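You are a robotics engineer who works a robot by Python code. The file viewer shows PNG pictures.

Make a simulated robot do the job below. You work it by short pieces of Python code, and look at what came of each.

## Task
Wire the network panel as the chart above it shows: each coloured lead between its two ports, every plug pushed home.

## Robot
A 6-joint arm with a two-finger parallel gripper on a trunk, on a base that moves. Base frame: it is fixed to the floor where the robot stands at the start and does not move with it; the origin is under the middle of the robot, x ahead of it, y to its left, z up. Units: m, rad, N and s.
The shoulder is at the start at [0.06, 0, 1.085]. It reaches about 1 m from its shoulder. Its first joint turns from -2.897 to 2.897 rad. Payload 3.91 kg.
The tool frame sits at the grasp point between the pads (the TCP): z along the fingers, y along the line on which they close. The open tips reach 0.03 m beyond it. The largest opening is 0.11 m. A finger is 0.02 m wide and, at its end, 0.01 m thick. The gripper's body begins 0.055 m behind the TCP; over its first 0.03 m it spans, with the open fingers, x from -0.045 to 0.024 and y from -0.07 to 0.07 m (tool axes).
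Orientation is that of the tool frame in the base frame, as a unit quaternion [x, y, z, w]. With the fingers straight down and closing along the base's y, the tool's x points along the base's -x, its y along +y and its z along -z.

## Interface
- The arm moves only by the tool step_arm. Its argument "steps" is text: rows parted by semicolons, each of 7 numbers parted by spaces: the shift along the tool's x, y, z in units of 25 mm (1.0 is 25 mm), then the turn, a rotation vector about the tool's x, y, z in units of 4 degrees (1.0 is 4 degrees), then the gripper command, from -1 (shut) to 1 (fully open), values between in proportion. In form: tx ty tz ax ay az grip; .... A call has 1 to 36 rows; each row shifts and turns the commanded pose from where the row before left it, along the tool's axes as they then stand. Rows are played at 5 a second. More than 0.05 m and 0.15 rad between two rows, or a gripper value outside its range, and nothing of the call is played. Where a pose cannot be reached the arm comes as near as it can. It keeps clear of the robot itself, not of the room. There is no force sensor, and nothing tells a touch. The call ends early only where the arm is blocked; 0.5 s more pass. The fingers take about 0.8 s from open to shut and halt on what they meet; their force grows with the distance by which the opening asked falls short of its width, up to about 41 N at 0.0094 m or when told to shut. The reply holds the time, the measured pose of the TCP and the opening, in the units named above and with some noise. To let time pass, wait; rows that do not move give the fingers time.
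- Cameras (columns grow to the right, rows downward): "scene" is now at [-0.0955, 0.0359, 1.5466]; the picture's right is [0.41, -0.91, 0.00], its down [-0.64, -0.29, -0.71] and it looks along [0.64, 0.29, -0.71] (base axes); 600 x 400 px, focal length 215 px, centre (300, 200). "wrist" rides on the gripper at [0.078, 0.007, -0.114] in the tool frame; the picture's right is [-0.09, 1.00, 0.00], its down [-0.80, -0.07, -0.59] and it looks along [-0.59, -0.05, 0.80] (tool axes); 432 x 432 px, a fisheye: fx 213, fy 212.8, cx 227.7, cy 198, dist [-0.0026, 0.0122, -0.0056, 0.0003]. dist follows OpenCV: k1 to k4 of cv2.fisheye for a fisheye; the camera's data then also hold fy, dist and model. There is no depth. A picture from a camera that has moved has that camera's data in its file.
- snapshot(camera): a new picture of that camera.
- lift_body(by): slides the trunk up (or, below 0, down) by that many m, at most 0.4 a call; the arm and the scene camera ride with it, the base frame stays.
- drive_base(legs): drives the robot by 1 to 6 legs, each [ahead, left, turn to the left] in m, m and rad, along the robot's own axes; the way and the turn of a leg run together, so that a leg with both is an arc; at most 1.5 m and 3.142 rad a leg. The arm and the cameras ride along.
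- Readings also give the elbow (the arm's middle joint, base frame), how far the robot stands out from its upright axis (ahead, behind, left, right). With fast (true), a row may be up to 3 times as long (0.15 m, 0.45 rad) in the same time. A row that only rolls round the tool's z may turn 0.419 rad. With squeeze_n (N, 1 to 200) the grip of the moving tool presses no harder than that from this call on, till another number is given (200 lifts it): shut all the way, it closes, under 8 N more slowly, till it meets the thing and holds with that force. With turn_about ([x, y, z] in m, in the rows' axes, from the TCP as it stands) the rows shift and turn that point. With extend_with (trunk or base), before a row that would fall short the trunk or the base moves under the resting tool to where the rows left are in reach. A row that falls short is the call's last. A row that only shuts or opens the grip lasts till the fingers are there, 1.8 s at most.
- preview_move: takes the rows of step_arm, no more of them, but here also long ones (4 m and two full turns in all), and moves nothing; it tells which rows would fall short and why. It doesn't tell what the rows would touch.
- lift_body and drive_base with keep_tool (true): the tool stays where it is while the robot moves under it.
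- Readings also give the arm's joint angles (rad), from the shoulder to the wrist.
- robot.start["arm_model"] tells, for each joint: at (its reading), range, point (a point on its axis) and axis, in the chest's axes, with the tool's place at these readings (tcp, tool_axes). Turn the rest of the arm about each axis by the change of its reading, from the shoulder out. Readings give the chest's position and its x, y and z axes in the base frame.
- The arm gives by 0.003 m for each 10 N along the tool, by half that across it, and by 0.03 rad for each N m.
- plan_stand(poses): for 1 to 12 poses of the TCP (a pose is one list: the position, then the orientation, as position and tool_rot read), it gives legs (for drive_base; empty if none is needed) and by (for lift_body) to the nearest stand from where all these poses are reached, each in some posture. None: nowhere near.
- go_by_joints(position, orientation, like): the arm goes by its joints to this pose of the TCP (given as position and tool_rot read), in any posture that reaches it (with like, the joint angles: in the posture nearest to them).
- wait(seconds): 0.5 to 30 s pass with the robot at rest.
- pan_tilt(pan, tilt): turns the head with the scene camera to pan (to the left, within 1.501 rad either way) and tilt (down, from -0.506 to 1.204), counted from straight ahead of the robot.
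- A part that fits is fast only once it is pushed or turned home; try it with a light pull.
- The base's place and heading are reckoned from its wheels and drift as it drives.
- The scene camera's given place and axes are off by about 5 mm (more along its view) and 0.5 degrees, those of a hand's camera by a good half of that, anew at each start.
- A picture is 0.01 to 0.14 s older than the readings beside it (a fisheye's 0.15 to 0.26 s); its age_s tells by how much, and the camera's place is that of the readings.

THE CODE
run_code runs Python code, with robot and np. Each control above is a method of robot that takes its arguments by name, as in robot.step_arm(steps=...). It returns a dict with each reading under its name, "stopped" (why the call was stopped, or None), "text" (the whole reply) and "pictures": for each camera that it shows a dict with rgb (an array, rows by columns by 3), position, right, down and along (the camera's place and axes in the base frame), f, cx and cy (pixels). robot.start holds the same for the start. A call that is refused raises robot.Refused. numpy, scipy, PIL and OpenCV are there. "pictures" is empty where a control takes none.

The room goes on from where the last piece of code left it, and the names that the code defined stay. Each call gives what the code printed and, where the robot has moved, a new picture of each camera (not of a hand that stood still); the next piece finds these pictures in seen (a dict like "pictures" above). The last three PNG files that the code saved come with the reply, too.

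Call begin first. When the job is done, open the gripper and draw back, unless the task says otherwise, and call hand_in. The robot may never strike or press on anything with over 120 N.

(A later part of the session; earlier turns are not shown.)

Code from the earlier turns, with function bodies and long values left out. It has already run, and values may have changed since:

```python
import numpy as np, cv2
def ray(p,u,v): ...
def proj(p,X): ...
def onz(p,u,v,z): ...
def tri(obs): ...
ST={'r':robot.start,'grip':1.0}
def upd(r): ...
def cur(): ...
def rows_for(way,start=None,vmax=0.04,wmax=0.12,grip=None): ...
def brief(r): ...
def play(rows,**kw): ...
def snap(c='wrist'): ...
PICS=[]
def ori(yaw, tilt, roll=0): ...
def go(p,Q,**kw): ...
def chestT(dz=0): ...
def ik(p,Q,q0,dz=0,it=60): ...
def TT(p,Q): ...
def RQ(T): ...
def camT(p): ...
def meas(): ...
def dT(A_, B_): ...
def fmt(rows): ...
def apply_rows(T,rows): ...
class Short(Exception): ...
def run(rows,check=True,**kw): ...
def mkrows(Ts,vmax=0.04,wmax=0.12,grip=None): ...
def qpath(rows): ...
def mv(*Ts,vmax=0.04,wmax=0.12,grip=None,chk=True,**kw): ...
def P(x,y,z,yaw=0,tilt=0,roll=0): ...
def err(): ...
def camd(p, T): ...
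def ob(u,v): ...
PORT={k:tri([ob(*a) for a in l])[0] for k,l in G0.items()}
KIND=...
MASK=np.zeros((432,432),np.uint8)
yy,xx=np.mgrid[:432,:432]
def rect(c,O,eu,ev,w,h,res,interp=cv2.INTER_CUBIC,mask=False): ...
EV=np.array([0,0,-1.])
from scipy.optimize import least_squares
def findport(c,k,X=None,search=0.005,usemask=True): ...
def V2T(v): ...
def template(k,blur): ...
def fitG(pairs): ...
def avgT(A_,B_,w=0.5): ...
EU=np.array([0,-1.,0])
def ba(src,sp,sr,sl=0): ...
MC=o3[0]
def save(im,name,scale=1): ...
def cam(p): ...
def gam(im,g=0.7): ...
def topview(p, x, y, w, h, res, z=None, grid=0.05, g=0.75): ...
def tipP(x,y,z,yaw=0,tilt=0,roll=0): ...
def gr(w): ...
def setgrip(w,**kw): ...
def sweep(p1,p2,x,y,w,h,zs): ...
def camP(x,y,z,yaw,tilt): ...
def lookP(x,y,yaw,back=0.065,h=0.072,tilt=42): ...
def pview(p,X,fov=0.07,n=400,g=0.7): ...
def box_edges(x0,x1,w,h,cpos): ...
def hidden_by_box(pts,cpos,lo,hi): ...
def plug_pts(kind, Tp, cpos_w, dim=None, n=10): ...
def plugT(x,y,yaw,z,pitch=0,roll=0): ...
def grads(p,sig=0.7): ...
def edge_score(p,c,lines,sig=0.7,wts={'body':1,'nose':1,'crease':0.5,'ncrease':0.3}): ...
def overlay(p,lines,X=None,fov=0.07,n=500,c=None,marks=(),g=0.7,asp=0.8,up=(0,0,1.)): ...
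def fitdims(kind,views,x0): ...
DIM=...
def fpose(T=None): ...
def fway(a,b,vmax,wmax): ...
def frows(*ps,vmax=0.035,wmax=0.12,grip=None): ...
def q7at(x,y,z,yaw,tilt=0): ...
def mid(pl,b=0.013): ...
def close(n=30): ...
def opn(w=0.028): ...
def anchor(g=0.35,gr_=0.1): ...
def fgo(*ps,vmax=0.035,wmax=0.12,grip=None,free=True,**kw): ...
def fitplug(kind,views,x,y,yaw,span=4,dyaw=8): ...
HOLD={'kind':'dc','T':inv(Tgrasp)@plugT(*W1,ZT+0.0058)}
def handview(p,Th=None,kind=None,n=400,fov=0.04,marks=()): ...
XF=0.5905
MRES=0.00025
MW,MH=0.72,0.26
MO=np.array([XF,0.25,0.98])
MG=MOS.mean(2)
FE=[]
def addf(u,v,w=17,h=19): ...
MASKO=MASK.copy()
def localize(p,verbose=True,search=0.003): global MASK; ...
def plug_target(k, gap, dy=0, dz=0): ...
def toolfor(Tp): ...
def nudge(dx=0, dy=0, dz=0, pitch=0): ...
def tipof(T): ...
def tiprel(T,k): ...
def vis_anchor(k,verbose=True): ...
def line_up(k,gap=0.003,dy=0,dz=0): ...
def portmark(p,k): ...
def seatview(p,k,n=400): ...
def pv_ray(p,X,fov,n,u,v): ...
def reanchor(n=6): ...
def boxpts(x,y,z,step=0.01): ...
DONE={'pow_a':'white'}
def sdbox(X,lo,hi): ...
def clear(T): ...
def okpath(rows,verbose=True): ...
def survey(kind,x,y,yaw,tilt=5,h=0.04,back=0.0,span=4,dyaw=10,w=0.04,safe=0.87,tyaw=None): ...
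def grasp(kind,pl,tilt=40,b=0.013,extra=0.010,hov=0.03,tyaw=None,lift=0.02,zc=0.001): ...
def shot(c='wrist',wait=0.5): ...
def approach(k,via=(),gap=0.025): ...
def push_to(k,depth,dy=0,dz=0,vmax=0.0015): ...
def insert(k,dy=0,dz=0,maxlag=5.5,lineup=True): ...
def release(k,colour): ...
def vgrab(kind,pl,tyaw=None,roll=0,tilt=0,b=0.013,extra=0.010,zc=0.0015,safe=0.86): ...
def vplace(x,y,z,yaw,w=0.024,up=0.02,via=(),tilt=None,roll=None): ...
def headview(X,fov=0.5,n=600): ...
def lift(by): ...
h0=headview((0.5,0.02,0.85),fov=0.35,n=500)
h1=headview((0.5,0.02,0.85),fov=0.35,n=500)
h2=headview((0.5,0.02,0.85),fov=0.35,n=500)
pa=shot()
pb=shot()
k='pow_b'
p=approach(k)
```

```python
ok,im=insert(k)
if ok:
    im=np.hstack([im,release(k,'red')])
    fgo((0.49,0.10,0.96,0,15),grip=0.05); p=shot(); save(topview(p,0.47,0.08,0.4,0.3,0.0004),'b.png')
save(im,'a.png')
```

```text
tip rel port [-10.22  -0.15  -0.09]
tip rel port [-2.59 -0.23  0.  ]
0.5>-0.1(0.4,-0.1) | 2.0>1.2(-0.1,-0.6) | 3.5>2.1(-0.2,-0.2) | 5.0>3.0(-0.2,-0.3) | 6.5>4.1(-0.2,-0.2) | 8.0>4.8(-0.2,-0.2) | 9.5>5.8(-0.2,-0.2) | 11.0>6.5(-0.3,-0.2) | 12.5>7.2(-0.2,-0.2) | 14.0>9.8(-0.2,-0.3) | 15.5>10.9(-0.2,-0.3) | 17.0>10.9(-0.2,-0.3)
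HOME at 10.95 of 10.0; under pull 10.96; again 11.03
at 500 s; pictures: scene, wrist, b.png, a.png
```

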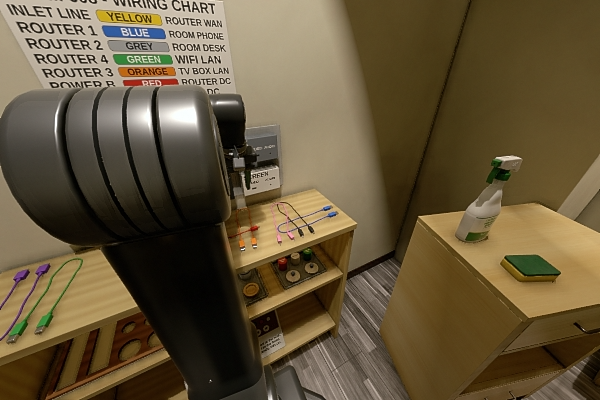

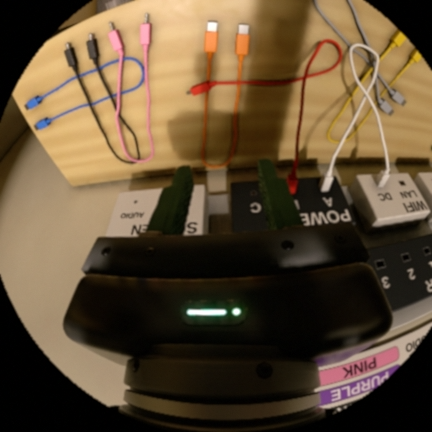

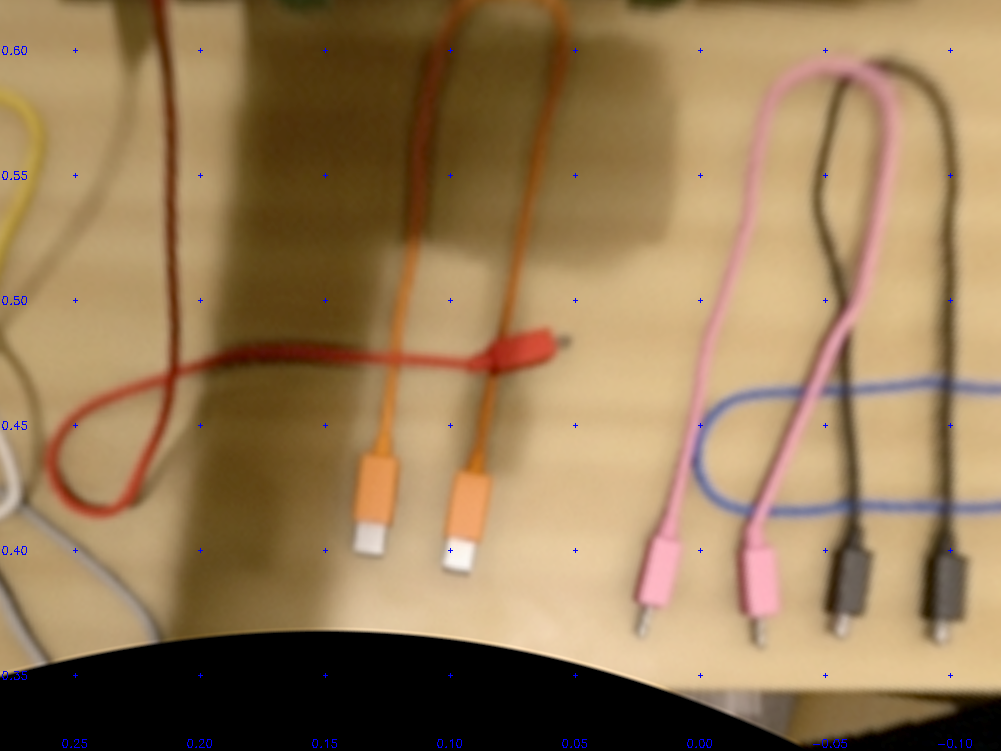

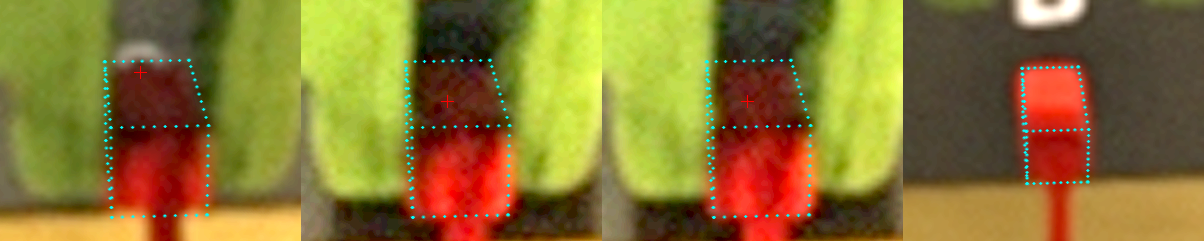

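```python
PB,im=fitplug('jack',[p],0.375,-0.024,183); save(im,'a.png')
x,y=mid(PB)
for t in (30,33,36):
    for z in (0.807,0.84): print(t,z,q7at(x,y,z,PB[2]-360,t).round(2),clear(tipP(x,y,z,PB[2]-360,t)))
print(fpose())
```

```text
plug [  0.3741  -0.0232 184.4076] score 0.324
30 0.807 [ 0.32  0.56  0.    1.36 -0.21  1.7   2.73] (np.float64(0.006000000000000002), 'fingers')
30 0.84 [ 0.32  0.53  0.    1.31 -0.22  1.78  2.71] (np.float64(0.02409650881261438), 'boxes')
33 0.807 [ 0.32  0.59  0.    1.34 -0.23  1.74  2.74] (np.float64(0.005553609649849741), 'fingers')
33 0.84 [ 0.32  0.56  0.    1.29 -0.24  1.82  2.72] (np.float64(0.01288914414388409), 'boxes')
36 0.807 [ 0.31  0.61  0.    1.33 -0.25  1.78  2.74] (np.float64(0.002203961508847163), 'boxes')
36 0.84 [ 0.31  0.58  0.    1.28 -0.25  1.86  2.72] (np.float64(0.002203961508847163), 'boxes')
[ 0.4899  0.0999  0.9596  0.0043 15.0018 -0.0018]
at 500 s; pictures: a.png
```

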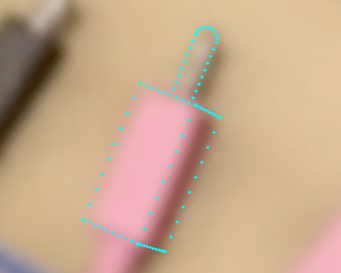

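```python
fgo((0.44,-0.03,0.96,0,5))
PB,im,p=survey('jack',PB[0],PB[1],PB[2]-360,tilt=0,safe=0.88,w=0.03)
ps=grasp('jack',PB,tilt=30,lift=0.025); save(np.hstack([im]+[handview(q,n=340) for q in ps]),'a.png')
```

```text
plug [   0.3739   -0.0237 -175.8135] score 0.35
opening 0.011
err at grasp [-0.4 -0.7  0.2 -1.4 -2.5 -1.6]
at 514 s; pictures: scene, wrist, a.png
```

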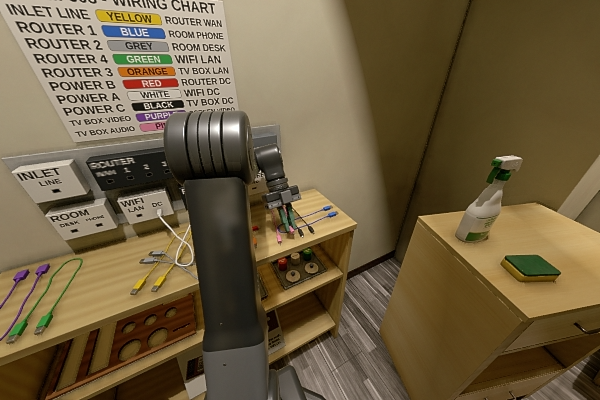

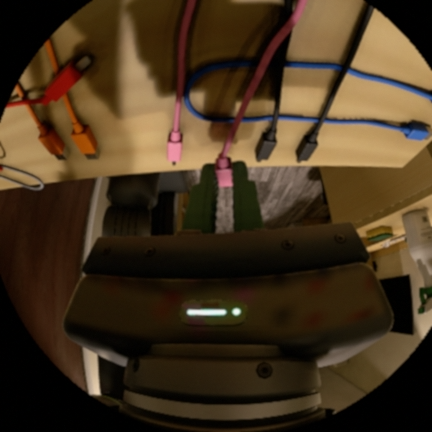

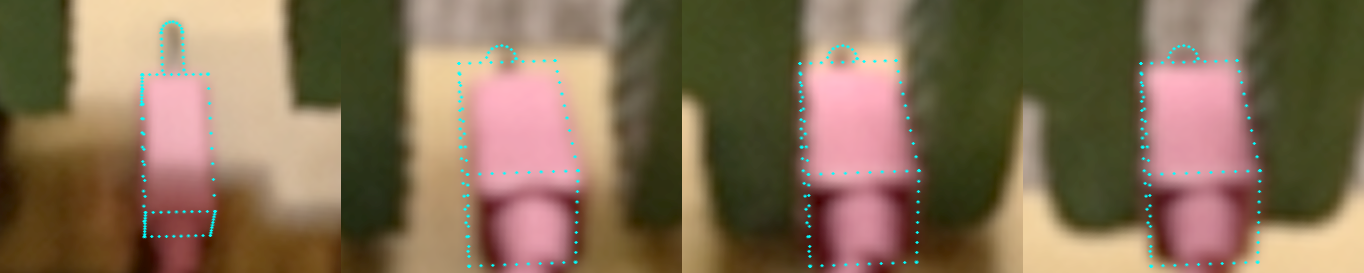

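```python
nudge(dz=-0.95)
fgo((0.40,-0.08,0.85,-130),(0.44,-0.17,0.87,-90),vmax=0.01,wmax=0.08,free=False); h0=headview((0.5,-0.03,0.85),fov=0.4,n=500)
fgo((0.50,-0.17,0.895,-20),vmax=0.008,wmax=0.08); h1=headview((0.5,-0.03,0.85),fov=0.4,n=500); pa=shot()
fgo((0.525,-0.10,0.90,0),vmax=0.006,wmax=0.08); h2=headview((0.5,-0.03,0.85),fov=0.4,n=500)
save(np.hstack([h0,h1,h2]),'a.png')
```

```text
at 526 s; pictures: scene, wrist, a.png
```

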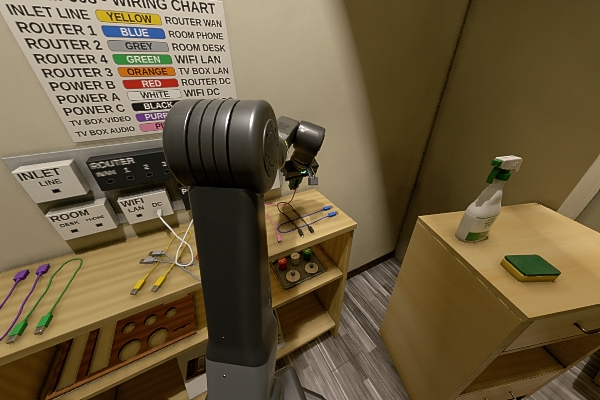

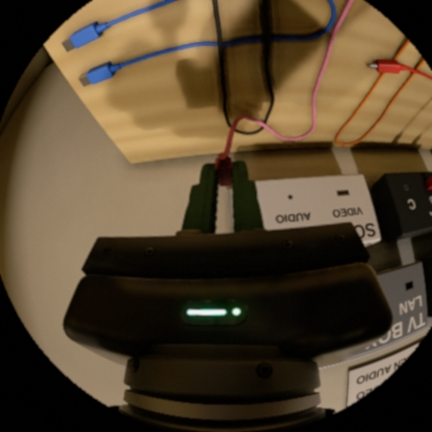

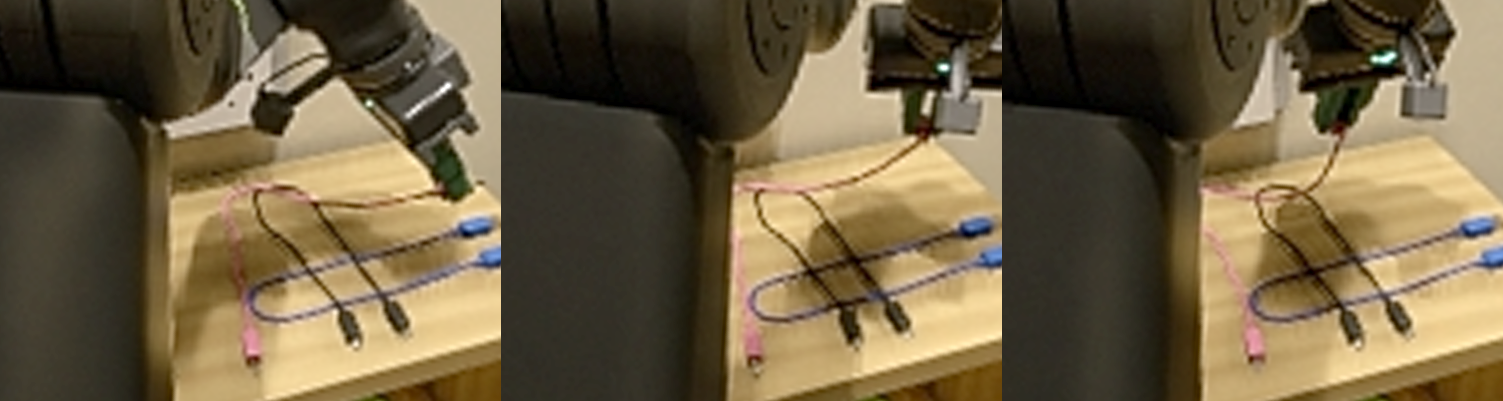

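```python
fgo((0.525,0.07,0.90,0),vmax=0.008); pa=shot()
k='scr_audio'; p=approach(k)
save(gam(pa['rgb'][:220]),'a.png',1.5); save(handview(p,n=500,fov=0.05,marks=portmark(p,k)),'b.png')
```

```text
tip rel port [-24.81  -0.48   1.37]
at 535 s; pictures: scene, wrist, a.png, b.png
```

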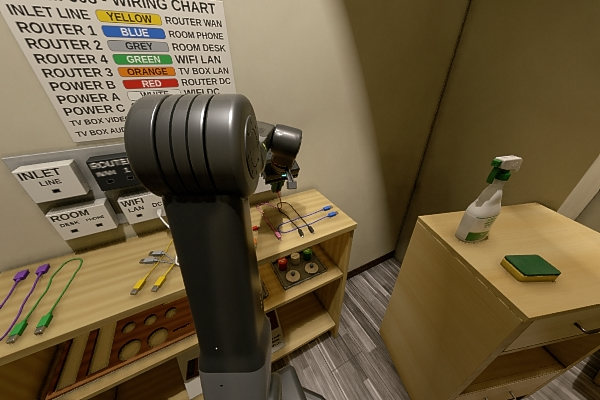

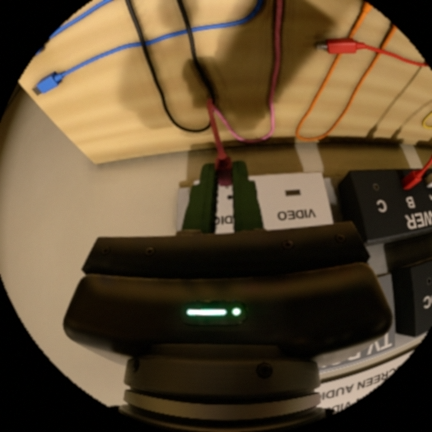

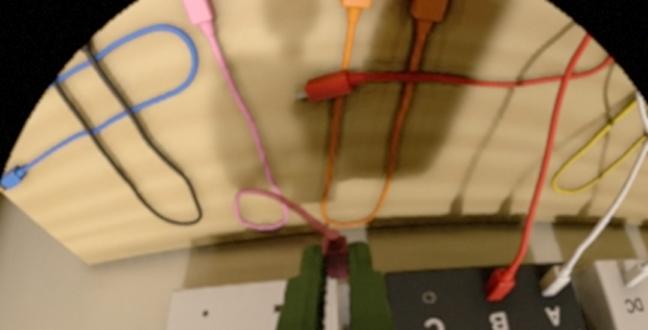

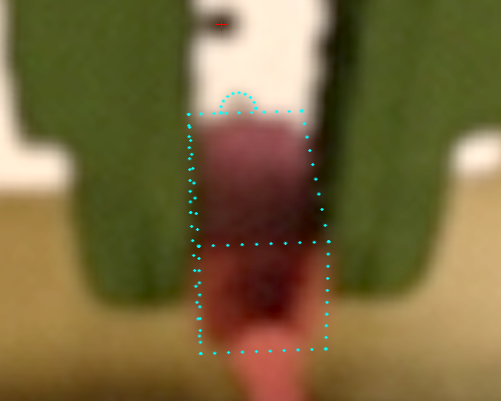

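```python
def tipview(p,n=400,fov=0.024,dots=True):
    Th=HOLD['T']; c=camd(p,MC); L=plug_pts(HOLD['kind'],Th,c['position'])
    return overlay(p,L if dots else [],X=(Th@[0.002,0,0,1])[:3],c=c,fov=fov,n=n,up=Th[:3,2],g=1.0)
save(np.vstack([np.hstack([tipview(q,dots=d) for q in (ps[1],pa,p)]) for d in (False,True)]),'a.png')
```

```text
at 535 s; pictures: a.png
```

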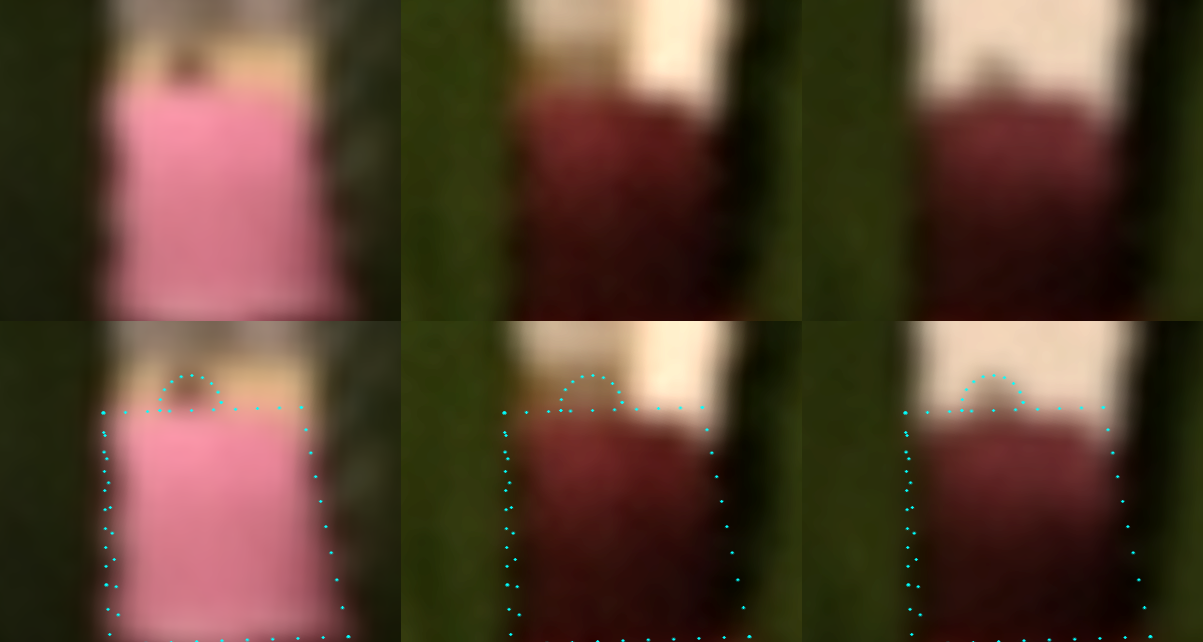

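```python
nudge(dz=-0.2)
ok,im=insert(k,maxlag=7)
if ok:
    im=np.hstack([im,release(k,'pink')])
    fgo((0.49,0.03,0.95,0,10),grip=0.11); p=shot(); save(topview(p,0.48,-0.02,0.4,0.3,0.0004),'b.png')
save(im,'a.png')
```

```text
tip rel port [-9.94 -0.23 -0.61]
tip rel port [-3.26  0.14  0.51]
tip rel port [-2.81 -0.61 -0.09]
tip rel port [-2.83  0.81  0.09]
tip rel port [-2.85  0.79  0.01]
localize: too few 1
localize: too few 1
localize: too few 1
localize: too few 1
0.5>0.5(-0.4,-0.2) | 2.0>2.1(-0.8,-0.1) | 3.5>2.5(-0.8,-0.3) | 5.0>4.8(-0.1,-1.3) | 6.5>5.4(-0.3,-1.1) | 8.0>6.9(-0.3,-1.1) | 9.5>8.9(0.1,-1.5) | 11.0>9.7(0.0,-1.3) | 12.5>9.7(-0.3,-1.1) | 14.0>10.3(-0.1,-2.5) | 15.5>11.1(-0.7,-0.6) | 17.0>15.1(0.1,-0.5) | 18.5>13.7(0.9,-2.3)
localize: too few 1
localize: too few 1
localize: too few 1
HOME at 13.71 of 14.0; under pull 15.54; again 15.97
at 561 s; pictures: scene, wrist, b.png, a.png
```

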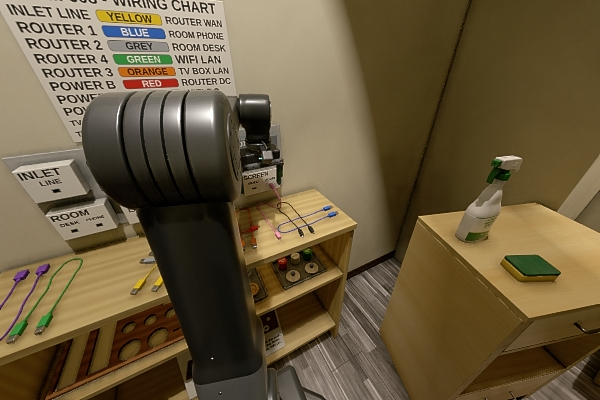

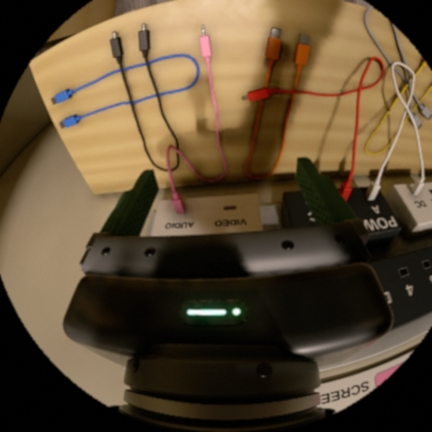

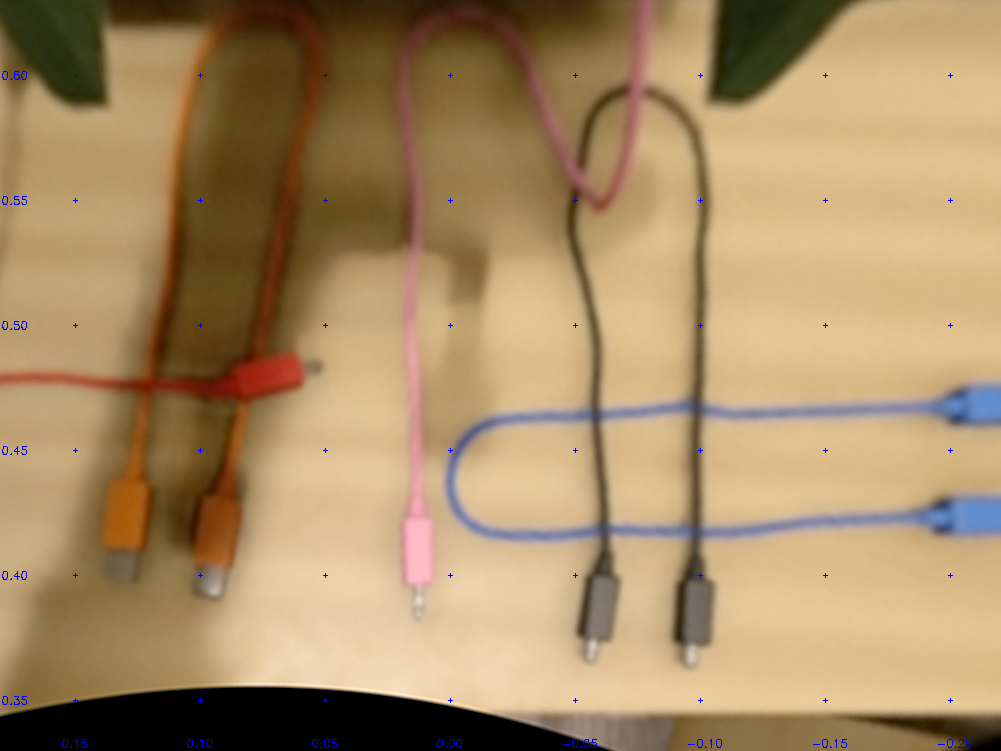

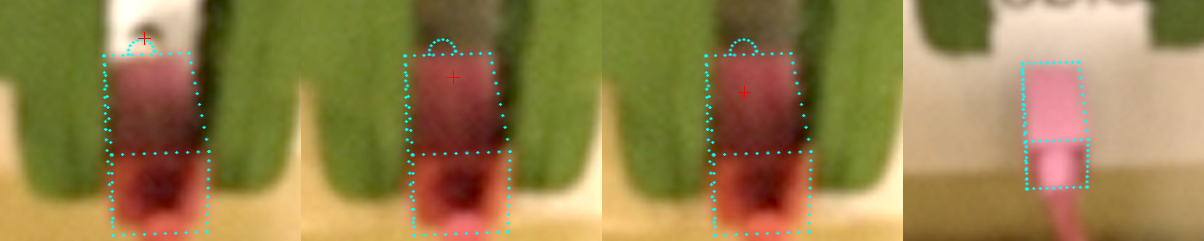

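```python
def hp(g): g=np.log(g.astype(np.float32)+8); return g-cv2.GaussianBlur(g,(0,0),12)
MHP=hp(MG); FEH=[]
for X,t in FE:
    uu=int(round((MO[1]+MW/2-X[1])/MRES)); vv=int(round((MO[2]+MH/2-X[2])/MRES)); a=t.shape[1]//2; b=t.shape[0]//2
    FEH.append((X,t,MHP[vv-b:vv+b+1,uu-a:uu+a+1].copy()))
MASKC=np.zeros((432,432),np.uint8)
for poly in ([(200,162),(248,159),(264,232),(181,236)],[(85,237),(366,223),(400,330),(340,431),(110,431),(55,330)]): cv2.fillPoly(MASKC,[np.array(poly,np.int32)],1)
MASKC[np.hypot(xx-227.7,yy-198)>222]=1
def localize(p,verbose=True,search=0.0035,prior=None):
    global MASK
    MASK=MASKC if p['read']['opening']<0.035 else MASKO
    p.pop('Tv',None); c=cam(p); Xs=[];U=[];Wt=[]; pad=16
    for X,t,th in FEH:
        d=X-c['position']; n=np.linalg.norm(d); cs=d[0]/n
        if cs<0.55 or n>0.32: continue
        k=int(search/MRES)
        im,m=rect(c,X,EU,EV,(t.shape[1]-1+2*k)*MRES,(t.shape[0]-1+2*k)*MRES,MRES,mask=True)
        if m[k:-k,k:-k].mean()>0.03: continue
        g=im.astype(np.float32).mean(2); best=None
        for gg,tt in((g,t),(hp(g),th)):
            s=cv2.matchTemplate(gg,tt,cv2.TM_CCOEFF_NORMED)
            if best is None or s.max()>best.max(): best=s
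        s=best; j,i=np.unravel_index(s.argmax(),s.shape)
        if not(0<j<s.shape[0]-1 and 0<i<s.shape[1]-1) or s.max()<0.8: continue
        dj=(s[j-1,i]-s[j+1,i])/(2*(s[j-1,i]-2*s[j,i]+s[j+1,i])); di=(s[j,i-1]-s[j,i+1])/(2*(s[j,i-1]-2*s[j,i]+s[j,i+1]))
        Xs.append(X); U.append(proj(c,X+EU*((i+di)-(s.shape[1]-1)/2)*MRES+EV*((j+dj)-(s.shape[0]-1)/2)*MRES)); Wt.append(0.08+(1-s.max())*1.2)
    p['nf']=len(Xs)
    if len(Xs)<2: print('localize: too few',len(Xs)); p['Tv']=p['Ta']; return p['Tv']
    Xs=np.array(Xs);U=np.array(U); Wt=np.array(Wt)[:,None]; T0=p['Ta']
    f=lambda v:np.r_[((proj(camd(p,T0@V2T(v)@MC),Xs)-U)/Wt).ravel(),v/[.8,.8,.8,2,2,2]]
    s=least_squares(f,np.zeros(6),loss='soft_l1'); p['Tv']=T0@V2T(s.x)
    if verbose: print('loc n',len(Xs),'rms',(f(s.x)[:-6].reshape(-1,2)*Wt).std().round(2),'vs cmd',dT(p['cmd'],p['Tv']).round(1))
    return p['Tv']
for q in PICS[-20:-2]:
    if q['cam']=='wrist': localize(q,False); print(q['nf'],tiprel(q['cmd'],k)[0],tiprel(q['Tv'],k))
def sideview(k,side=-1,ang=55,dist=0.17,el=12):
    X=PORT[k]+[-0.01,0,0]; yaw=-side*ang; a=np.radians(yaw)
    T=camP(X[0]-dist*np.cos(a),X[1]-dist*np.sin(a),X[2]+dist*np.tan(np.radians(el)),yaw,45); return T
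T=sideview('scr_audio',-1,55,0.2,14); print(fpose(T),clear(T))
fgo((0.47,-0.08,0.95,20,30),fpose(T)); p=shot(); localize(p)
save(seatview(p,'scr_audio',600),'a.png')
```

```text
8 -3.0 [-3.15  0.71  0.18]
8 -3.0 [-3.11  0.72  0.07]
8 0.5 [ 0.31 -0.49 -0.1 ]
8 2.0 [ 1.99 -0.81 -0.06]
8 3.5 [ 2.38 -0.77 -0.27]
8 5.0 [ 4.25 -0.23 -1.08]
8 6.5 [ 5.07 -0.34 -0.98]
6 8.0 [ 6.72 -0.3  -1.04]
6 9.5 [ 8.34 -0.13 -1.24]
6 11.0 [ 9.06 -0.19 -1.13]
6 12.5 [ 9.42 -0.37 -0.99]
6 14.0 [10.13 -0.27 -1.14]
6 15.5 [10.73 -0.3  -1.06]
6 17.0 [14.07 -0.3  -1.01]
6 18.5 [14.83 -0.25 -1.12]
6 12.21 [14.86 -0.25 -1.06]
6 16.21 [14.73 -0.32 -0.96]
6 14.01 [14.67 -0.34 -0.97]
[ 0.5646 -0.0778  0.9042 55.     45.      0.    ] (np.float64(0.015577282865130933), 'fingers')
loc n 3 rms 0.08 vs cmd [-0.3  0.6  0.1 -0.5 -1.9  1.2]
at 565 s; pictures: scene, wrist, a.png
```

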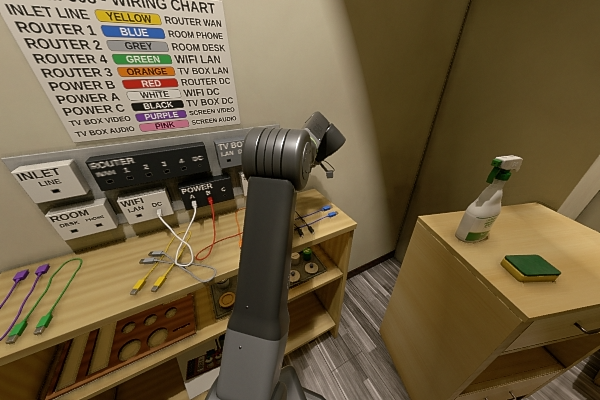

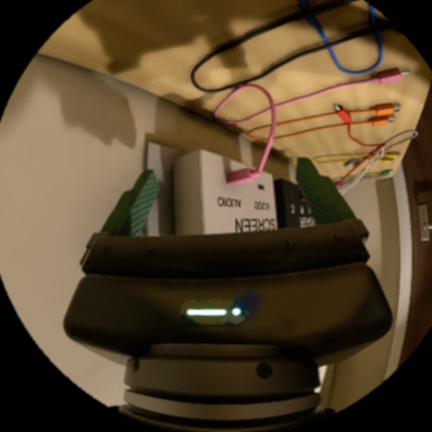

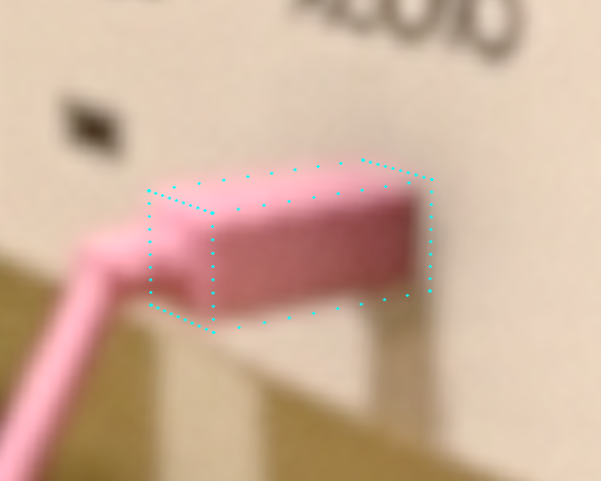

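```python
def regrip_push(k,over=6.0):
    l=DIM[HOLD['kind']][3]; col=DONE.pop(k,None)
    f=fpose(toolfor(plug_target(k,-l*1e-3)))
    fgo((f[0]-0.04,f[1],f[2]+0.05,*f[3:]),grip=DIM[HOLD['kind']][1]*1e-3+0.009); fgo((f[0]-0.012,f[1],f[2]+0.025)); vis_anchor(k,False)
    fgo(f,vmax=0.008,free=False); p=vis_anchor(k); close(200); p=shot(); a0=tiprel(localize(p,False),k); out=[a0[0]]
    for d in (2,3.5,5,over,0.3):
        p,a=push_to(k,(a0[0]+d)*1e-3,a0[1]*1e-3,a0[2]*1e-3); out.append(a[0])
    print('depths',out); return np.hstack([handview(p,n=300),release(k,col)])
f=fpose(); fgo((f[0]-0.03,f[1]-0.03,f[2]+0.05))
im=regrip_push('scr_audio')
fgo((0.51,-0.10,0.95,40,40),grip=0.03); fgo(fpose(T)); p=shot(); localize(p)
save(np.hstack([im,seatview(p,'scr_audio',300)]),'a.png')
```

```text
tip rel port [14.69 -0.27 -0.17]
opening 0.0108
depths [np.float64(14.57), np.float64(14.71), np.float64(14.61), np.float64(14.04), np.float64(14.16), np.float64(14.27)]
localize: too few 0
at 584 s; pictures: scene, wrist, a.png
```

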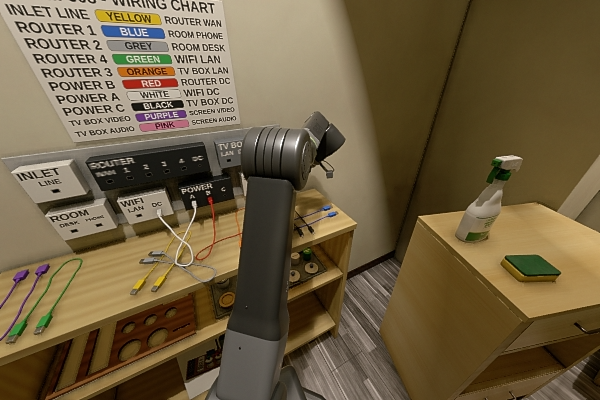

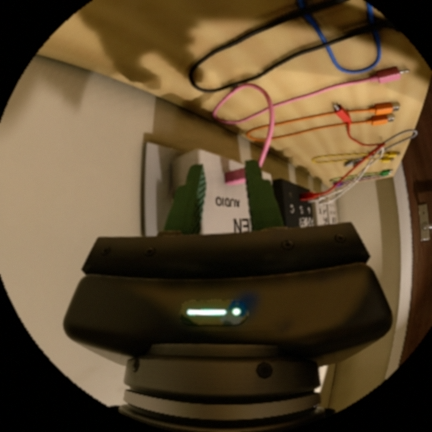

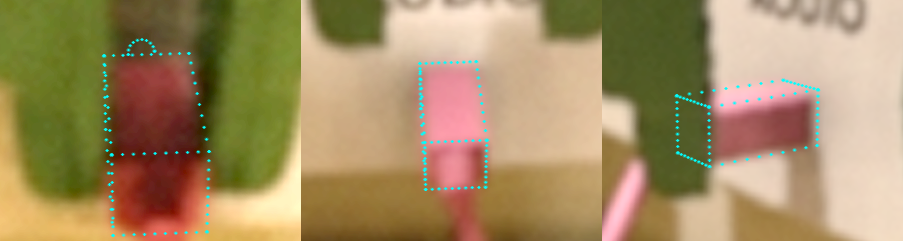

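```python
f=fpose(); fgo((f[0]-0.04,f[1]-0.04,f[2]+0.04),(0.43,-0.08,0.94,0,5))
KB,im,p=survey('dc',0.374,-0.058,-188,tilt=0,safe=0.88,w=0.03)
print(clear(tipP(*mid(KB),0.807,KB[2],30)),clear(tipP(*mid(KB),0.84,KB[2],30)),q7at(*mid(KB),0.807,KB[2],30))
save(im,'a.png')
```

```text
plug [   0.3728   -0.0565 -188.402 ] score 0.355
(np.float64(0.006000000000000002), 'fingers') (np.float64(0.021626772683582297), 'scr_audio') [ 0.4327  0.6219  0.      1.2554 -0.162   1.7608  2.831 ]
at 593 s; pictures: scene, wrist, a.png
```

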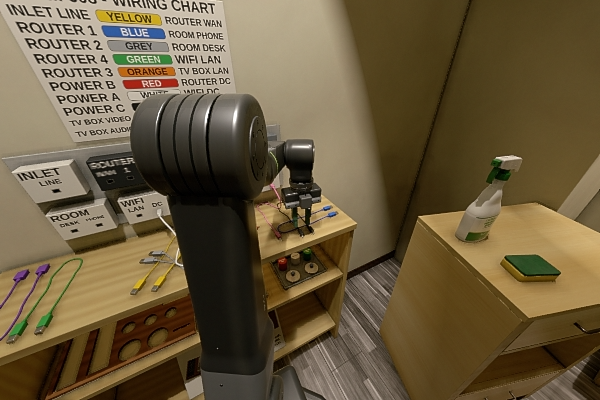

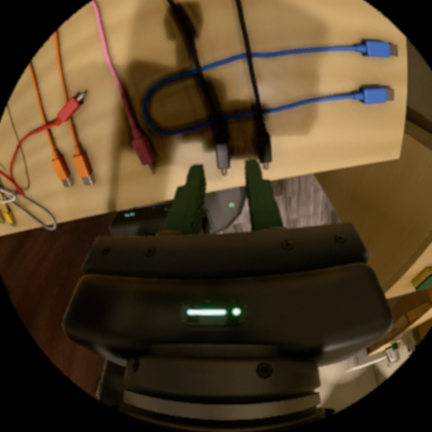

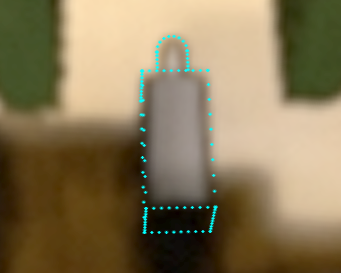

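```python
def handview(p,Th=None,kind=None,n=340,fov=0.036,marks=()):
    Th=HOLD['T'] if Th is None else Th; kind=kind or HOLD['kind']
    c=camd(p,MC); return overlay(p,plug_pts(kind,Th,c['position']),X=(Th@[-0.006,0,0,1])[:3],c=c,fov=fov,n=n,up=Th[:3,2],marks=marks,g=0.9,asp=0.9)
ps=grasp('dc',KB,tilt=30,lift=0.025)
fgo((0.36,-0.07,0.845),(0.36,-0.04,0.86,-100),vmax=0.01,wmax=0.08,free=False); pa=shot()
fgo((0.41,0.06,0.92,-30),vmax=0.01,wmax=0.08,free=False); pb=shot()
save(np.hstack([handview(q) for q in ps+[pb]]),'a.png'); save(gam(pa['rgb'][:230]),'b.png',1.5)
```

```text
opening 0.0106
err at grasp [-1.1  0.1  0.1  1.2  2.1  5.9]
at 610 s; pictures: scene, wrist, a.png, b.png
```

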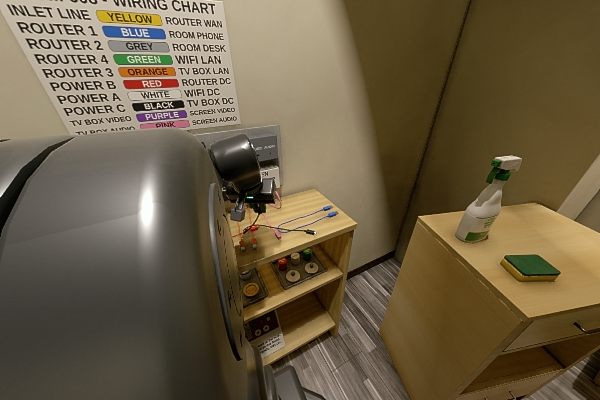

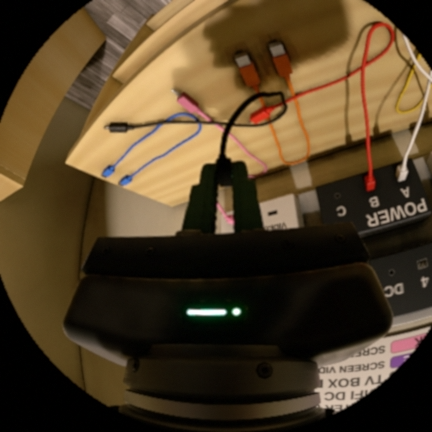

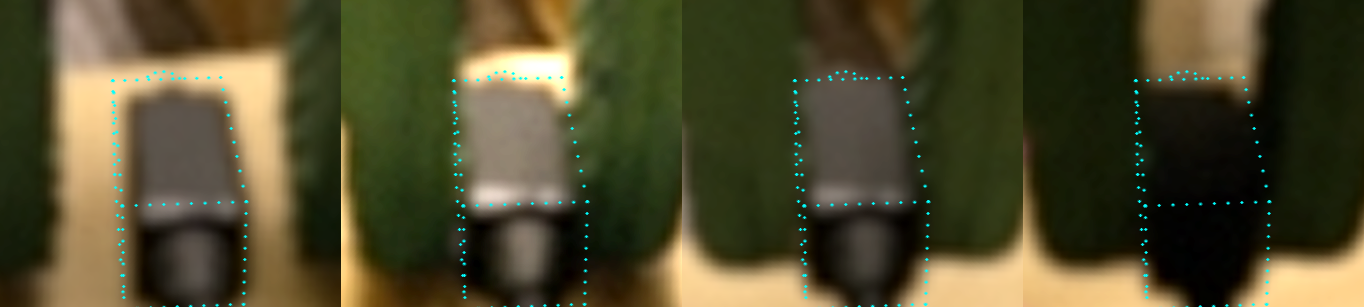

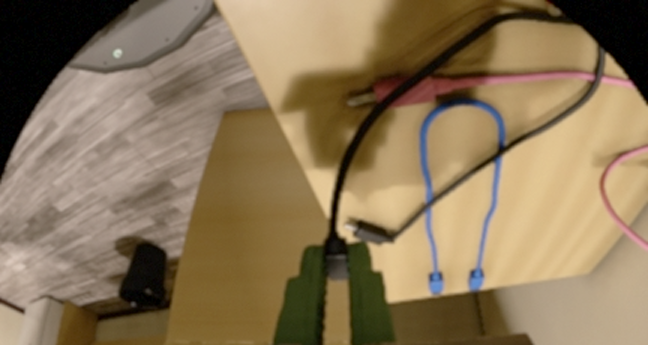

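```python
nudge(dz=-0.4)
print(onz(cam(pb),118,128,0.806))
fgo((0.50,0.10,1.0,-20),vmax=0.01,free=False); h0=headview((0.45,-0.05,0.85),fov=0.45,n=500)
fgo((0.54,0.11,1.10,-10),vmax=0.008,free=False); h1=headview((0.45,-0.05,0.85),fov=0.45,n=500); pb=shot()
save(np.hstack([h0,h1]),'a.png')
```

```text
[ 0.3742 -0.089   0.806 ]
at 618 s; pictures: scene, wrist, a.png
```

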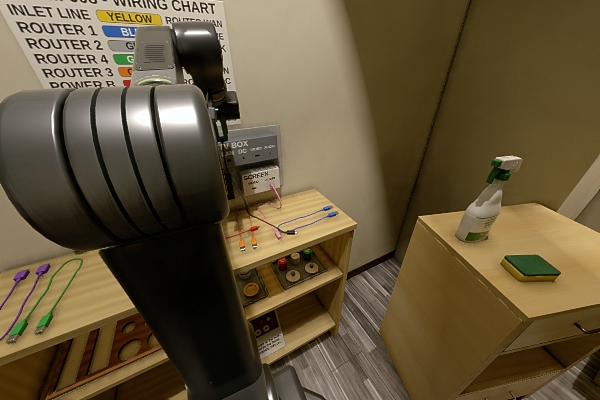

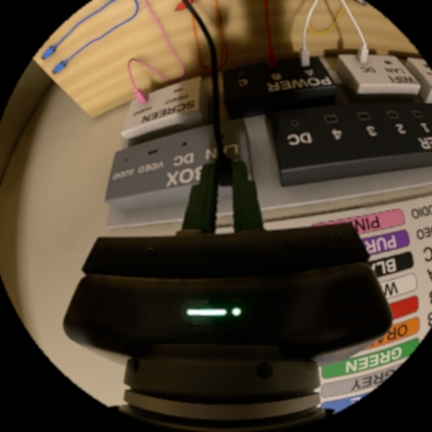

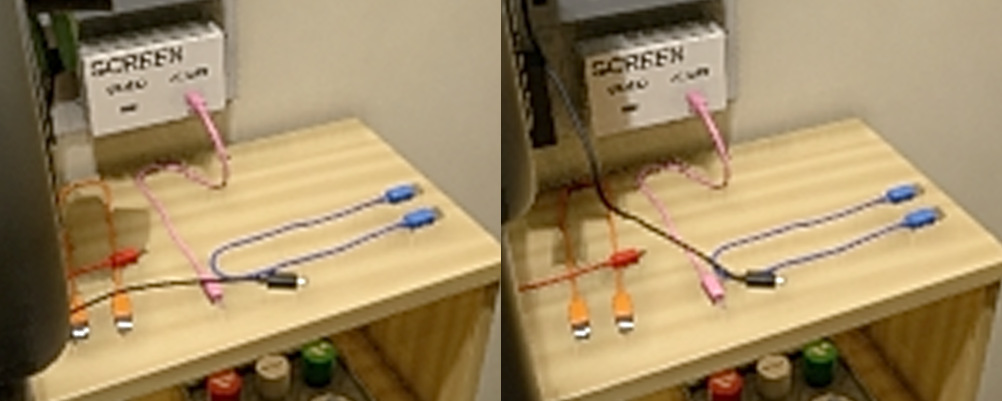

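```python
def approach(k,via=(),gap=0.025,pre=0.02,v=0.015):
    if via: fgo(*via,vmax=v,free=False)
    if pre: f=fpose(toolfor(plug_target(k,gap+pre))); fgo(f,vmax=v)
    f=fpose(toolfor(plug_target(k,gap))); fgo(f,vmax=min(v,0.012))
    p=vis_anchor(k); print('features',p['nf']); return p
k='pow_c'; p=approach(k,[(0.535,0.125,1.0,0)],pre=0,v=0.008)
save(np.hstack([handview(p,n=440,marks=portmark(p,k)),headview((0.45,-0.05,0.85),fov=0.45,n=495)[:397]]),'a.png')
```

```text
tip rel port [-24.08  -0.99  -0.13]
features 15
at 624 s; pictures: scene, wrist, a.png
```

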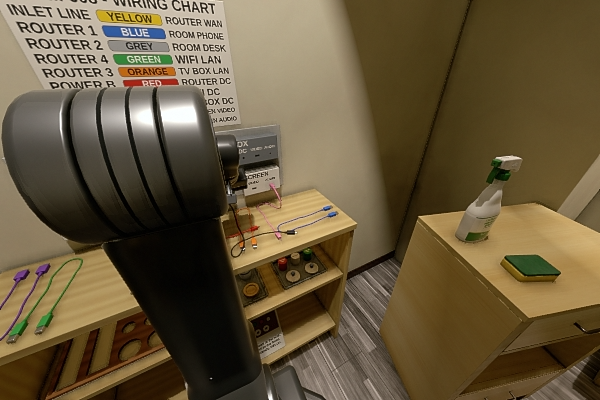

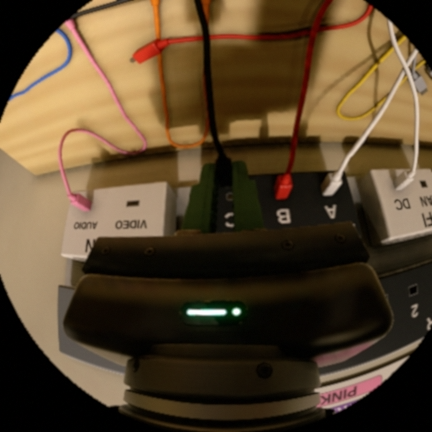

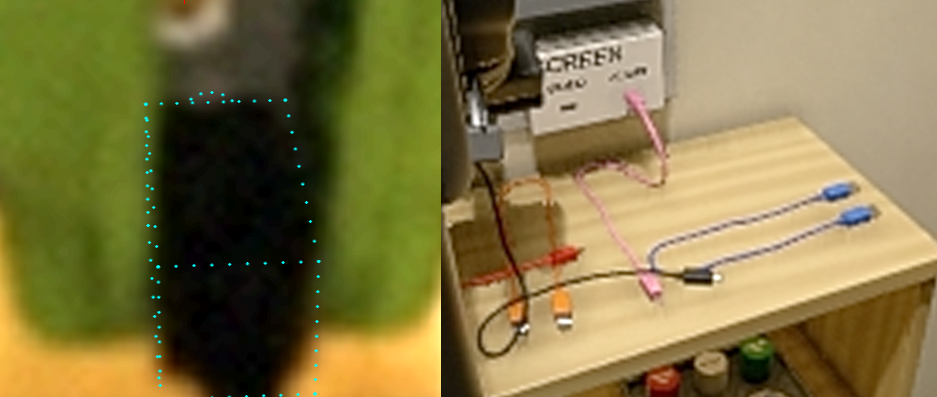

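```python
def insert(k,dy=0,dz=0,maxlag=7,lineup=True):
    l=DIM[HOLD['kind']][3]; dy*=1e-3; dz*=1e-3
    p0=line_up(k,dy=dy,dz=dz) if lineup else shot(); ims=[handview(p0,n=300,marks=portmark(p0,k) if lineup else ())]
    d=0.5; tr=[]; home=False
    while True:
        p,a=push_to(k,d*1e-3,dy,dz); tr.append((d,*a)); lag=d-a[0]
        if a[0]>l-1.8 and lag>4.8 and a[0]-tr[-2][1]<0.35: home=True; break
        if lag>(3.2 if a[0]<2.2 else maxlag) or d>l+10: break
        d+=1.5
    print(' | '.join('%.1f>%.1f(%.1f,%.1f)'%t for t in tr),'nf',p['nf']); ims.append(handview(p,n=300,marks=portmark(p,k)))
    if home:
        h=a[0]; _,a1=push_to(k,(h-1.5)*1e-3,dy,dz); _,a2=push_to(k,(h+3)*1e-3,dy,dz); p,a3=push_to(k,(h+0.3)*1e-3,dy,dz)
        print('HOME at %.2f of %.1f; under pull %.2f; again %.2f'%(h,l,a1[0],a2[0]))
        if a1[0]<h-0.6: home=False; print('but it gave under the pull')
    else:
        push_to(k,max(a[0]+0.3,-1)*1e-3,dy,dz); print('NOT HOME')
    return home,np.hstack(ims)
def line_up(k,gap=0.003,dy=0,dz=0):
    for g in (0.010,gap):
        mv(toolfor(plug_target(k,g,dy,dz)),vmax=0.008); p=vis_anchor(k,False)
    for i in range(3):
        e=tiprel(ST['cmd'],k)[1:]-np.array([dy,dz])*1e3
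        if np.abs(e).max()<0.35: break
        mv(toolfor(plug_target(k,gap,dy,dz))); p=vis_anchor(k,False)
    print('lined up',tiprel(ST['cmd'],k),'nf',p['nf']); return p
def release(k,colour):
    opn(DIM[HOLD['kind']][1]*1e-3+0.009); f=fpose()
    fgo((f[0]-0.012,f[1],f[2]+0.025),vmax=0.012,free=False); DONE[k]=colour
    fgo((f[0]-0.035,f[1],f[2]+0.05),vmax=0.02); p=shot(); localize(p,False)
    Tp=TT([XF,PORT[k][1],PORT[k][2]],np.eye(3)); return overlay(p,plug_pts(KIND[k],Tp,cam(p)['position'])[:9],X=Tp[:3,3]-[0.012,0,0],fov=0.05,n=300,g=0.9,asp=0.9)
nudge(dz=-0.3)
ok,im=insert(k)
if ok:
    im=np.hstack([im,release(k,'black')])
    fgo((0.50,0.08,0.96,0,15),(0.46,0.03,0.95,0,0),grip=0.11); p=shot(); save(topview(p,0.47,0.04,0.44,0.3,0.0004),'b.png')
save(im,'a.png')
```

```text
lined up [-2.27  0.58  0.05] nf 12
0.5>0.4(-0.5,0.3) | 2.0>1.4(-0.2,-1.0) | 3.5>2.8(-0.2,-1.1) | 5.0>3.6(-0.2,-1.1) | 6.5>4.5(-0.2,-1.1) | 8.0>4.9(-0.2,-1.1) | 9.5>5.6(-0.2,-1.1) | 11.0>6.3(-0.2,-1.1) | 12.5>8.9(-0.2,-1.2) | 14.0>10.2(-0.3,-1.2) | 15.5>10.2(-0.3,-1.3) nf 15
HOME at 10.21 of 10.0; under pull 10.26; again 10.27
at 651 s; pictures: scene, wrist, b.png, a.png
```

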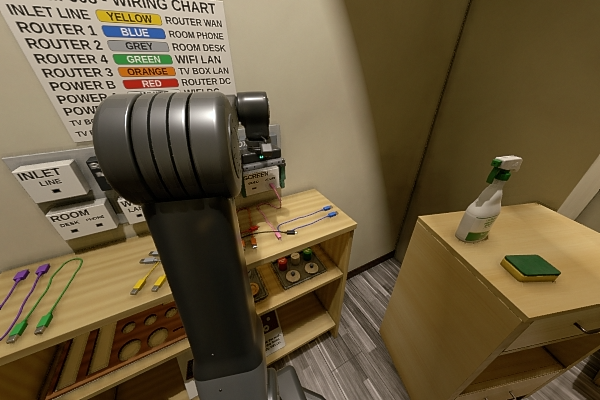

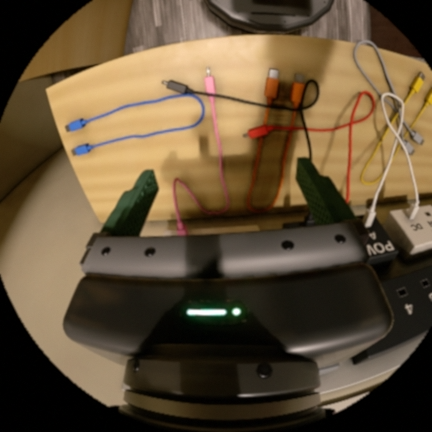

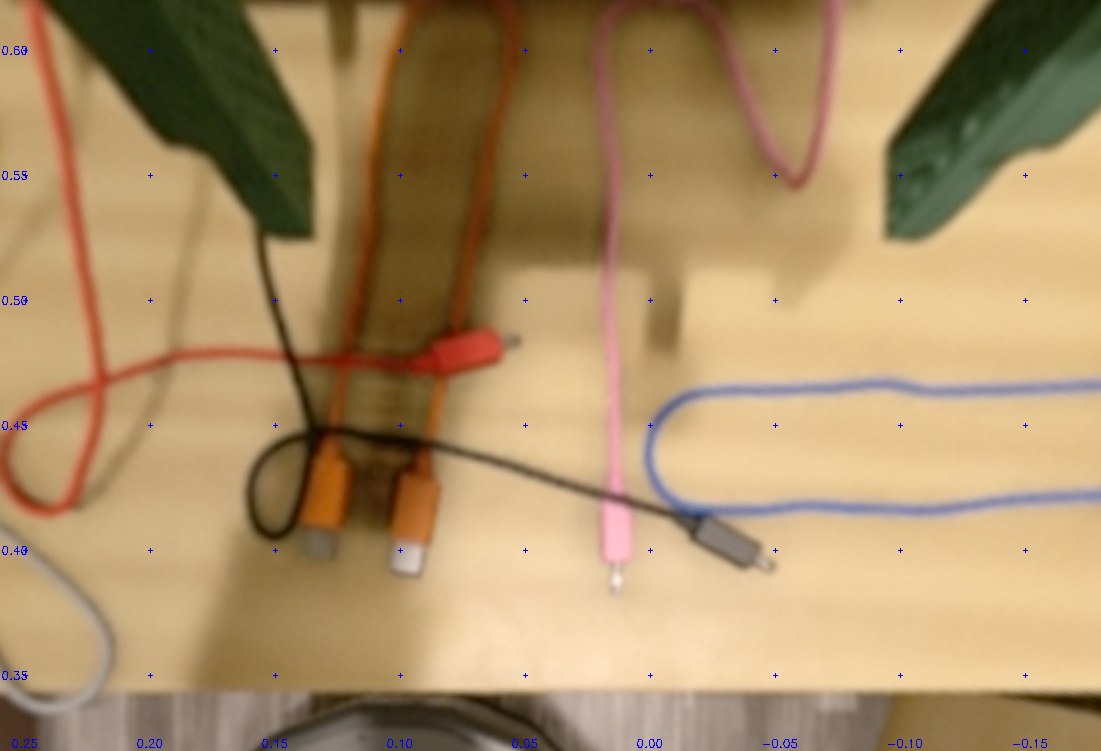

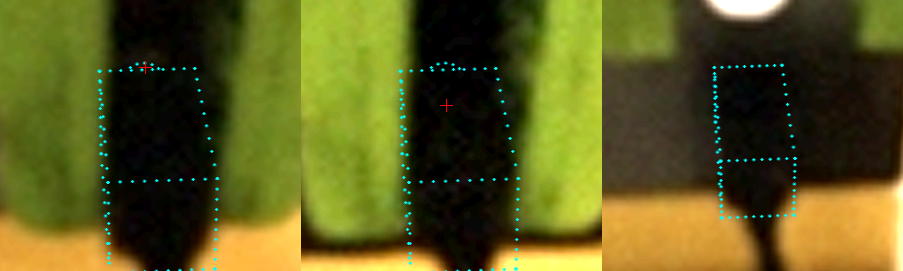

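```python
RB,im,p=survey('dc',0.481,0.061,-78,tilt=0,safe=0.92,h=0.05,w=0.03)
z=vgrab('dc',RB,b=0.009,zc=0.005)
pa,pb=vplace(0.50,0.048,z-0.001,-70,up=0.008)
a=np.radians(-70); RB,im2=fitplug('dc',[pb],0.50+0.009*np.cos(a),0.048+0.009*np.sin(a),-70,span=6,dyaw=12)
save(np.hstack([im,im2]),'a.png')
```

```text
plug [  0.481    0.0603 -71.794 ] score 0.44
opening 0.011
plug [  0.5033   0.0397 -73.5184] score 0.435
at 664 s; pictures: scene, wrist, a.png
```

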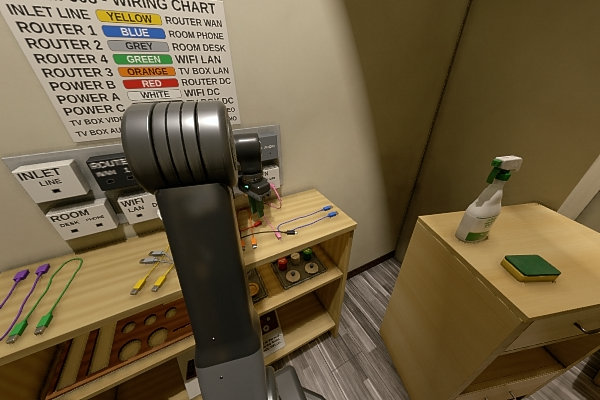

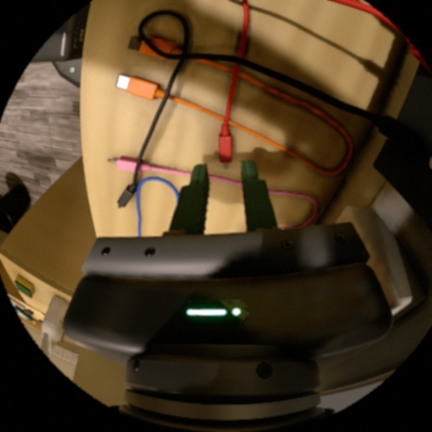

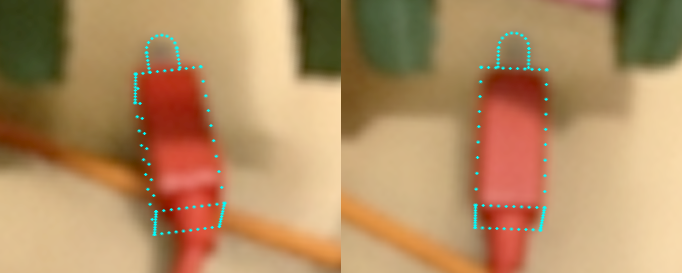

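```python
ps=grasp('dc',RB,tilt=15,lift=0.025)
fgo((0.48,0.06,0.93),(0.48,0.10,1.0,-40),vmax=0.01,wmax=0.08,free=False); pa=shot()
k='r_dc'; p=approach(k,[(0.50,0.17,1.02,0)],v=0.01)
save(np.hstack([handview(q) for q in ps]+[handview(p,marks=portmark(p,k))]),'a.png'); save(gam(pa['rgb'][:230]),'b.png',1.5)
```

```text
clearance (np.float64(0.0011572746947913673), 'pow_c')
Traceback (most recent call last):
  File "code83", line 2, in <module>
    ps=grasp('dc',RB,tilt=15,lift=0.025)
  File "code54", line 6, in grasp
    fgo((x,y,zf),vmax=0.007,free=False); e=err(); p0=shot()
    ~~~^^^^^^^^^^^^^^^^^^^^^^^^^^^^^^^^
  File "code34", line 8, in fgo
    if not okpath(rows): raise Short()
                         ^^^^^^^^^^^^^
Short
at 666 s; pictures: scene, wrist
```

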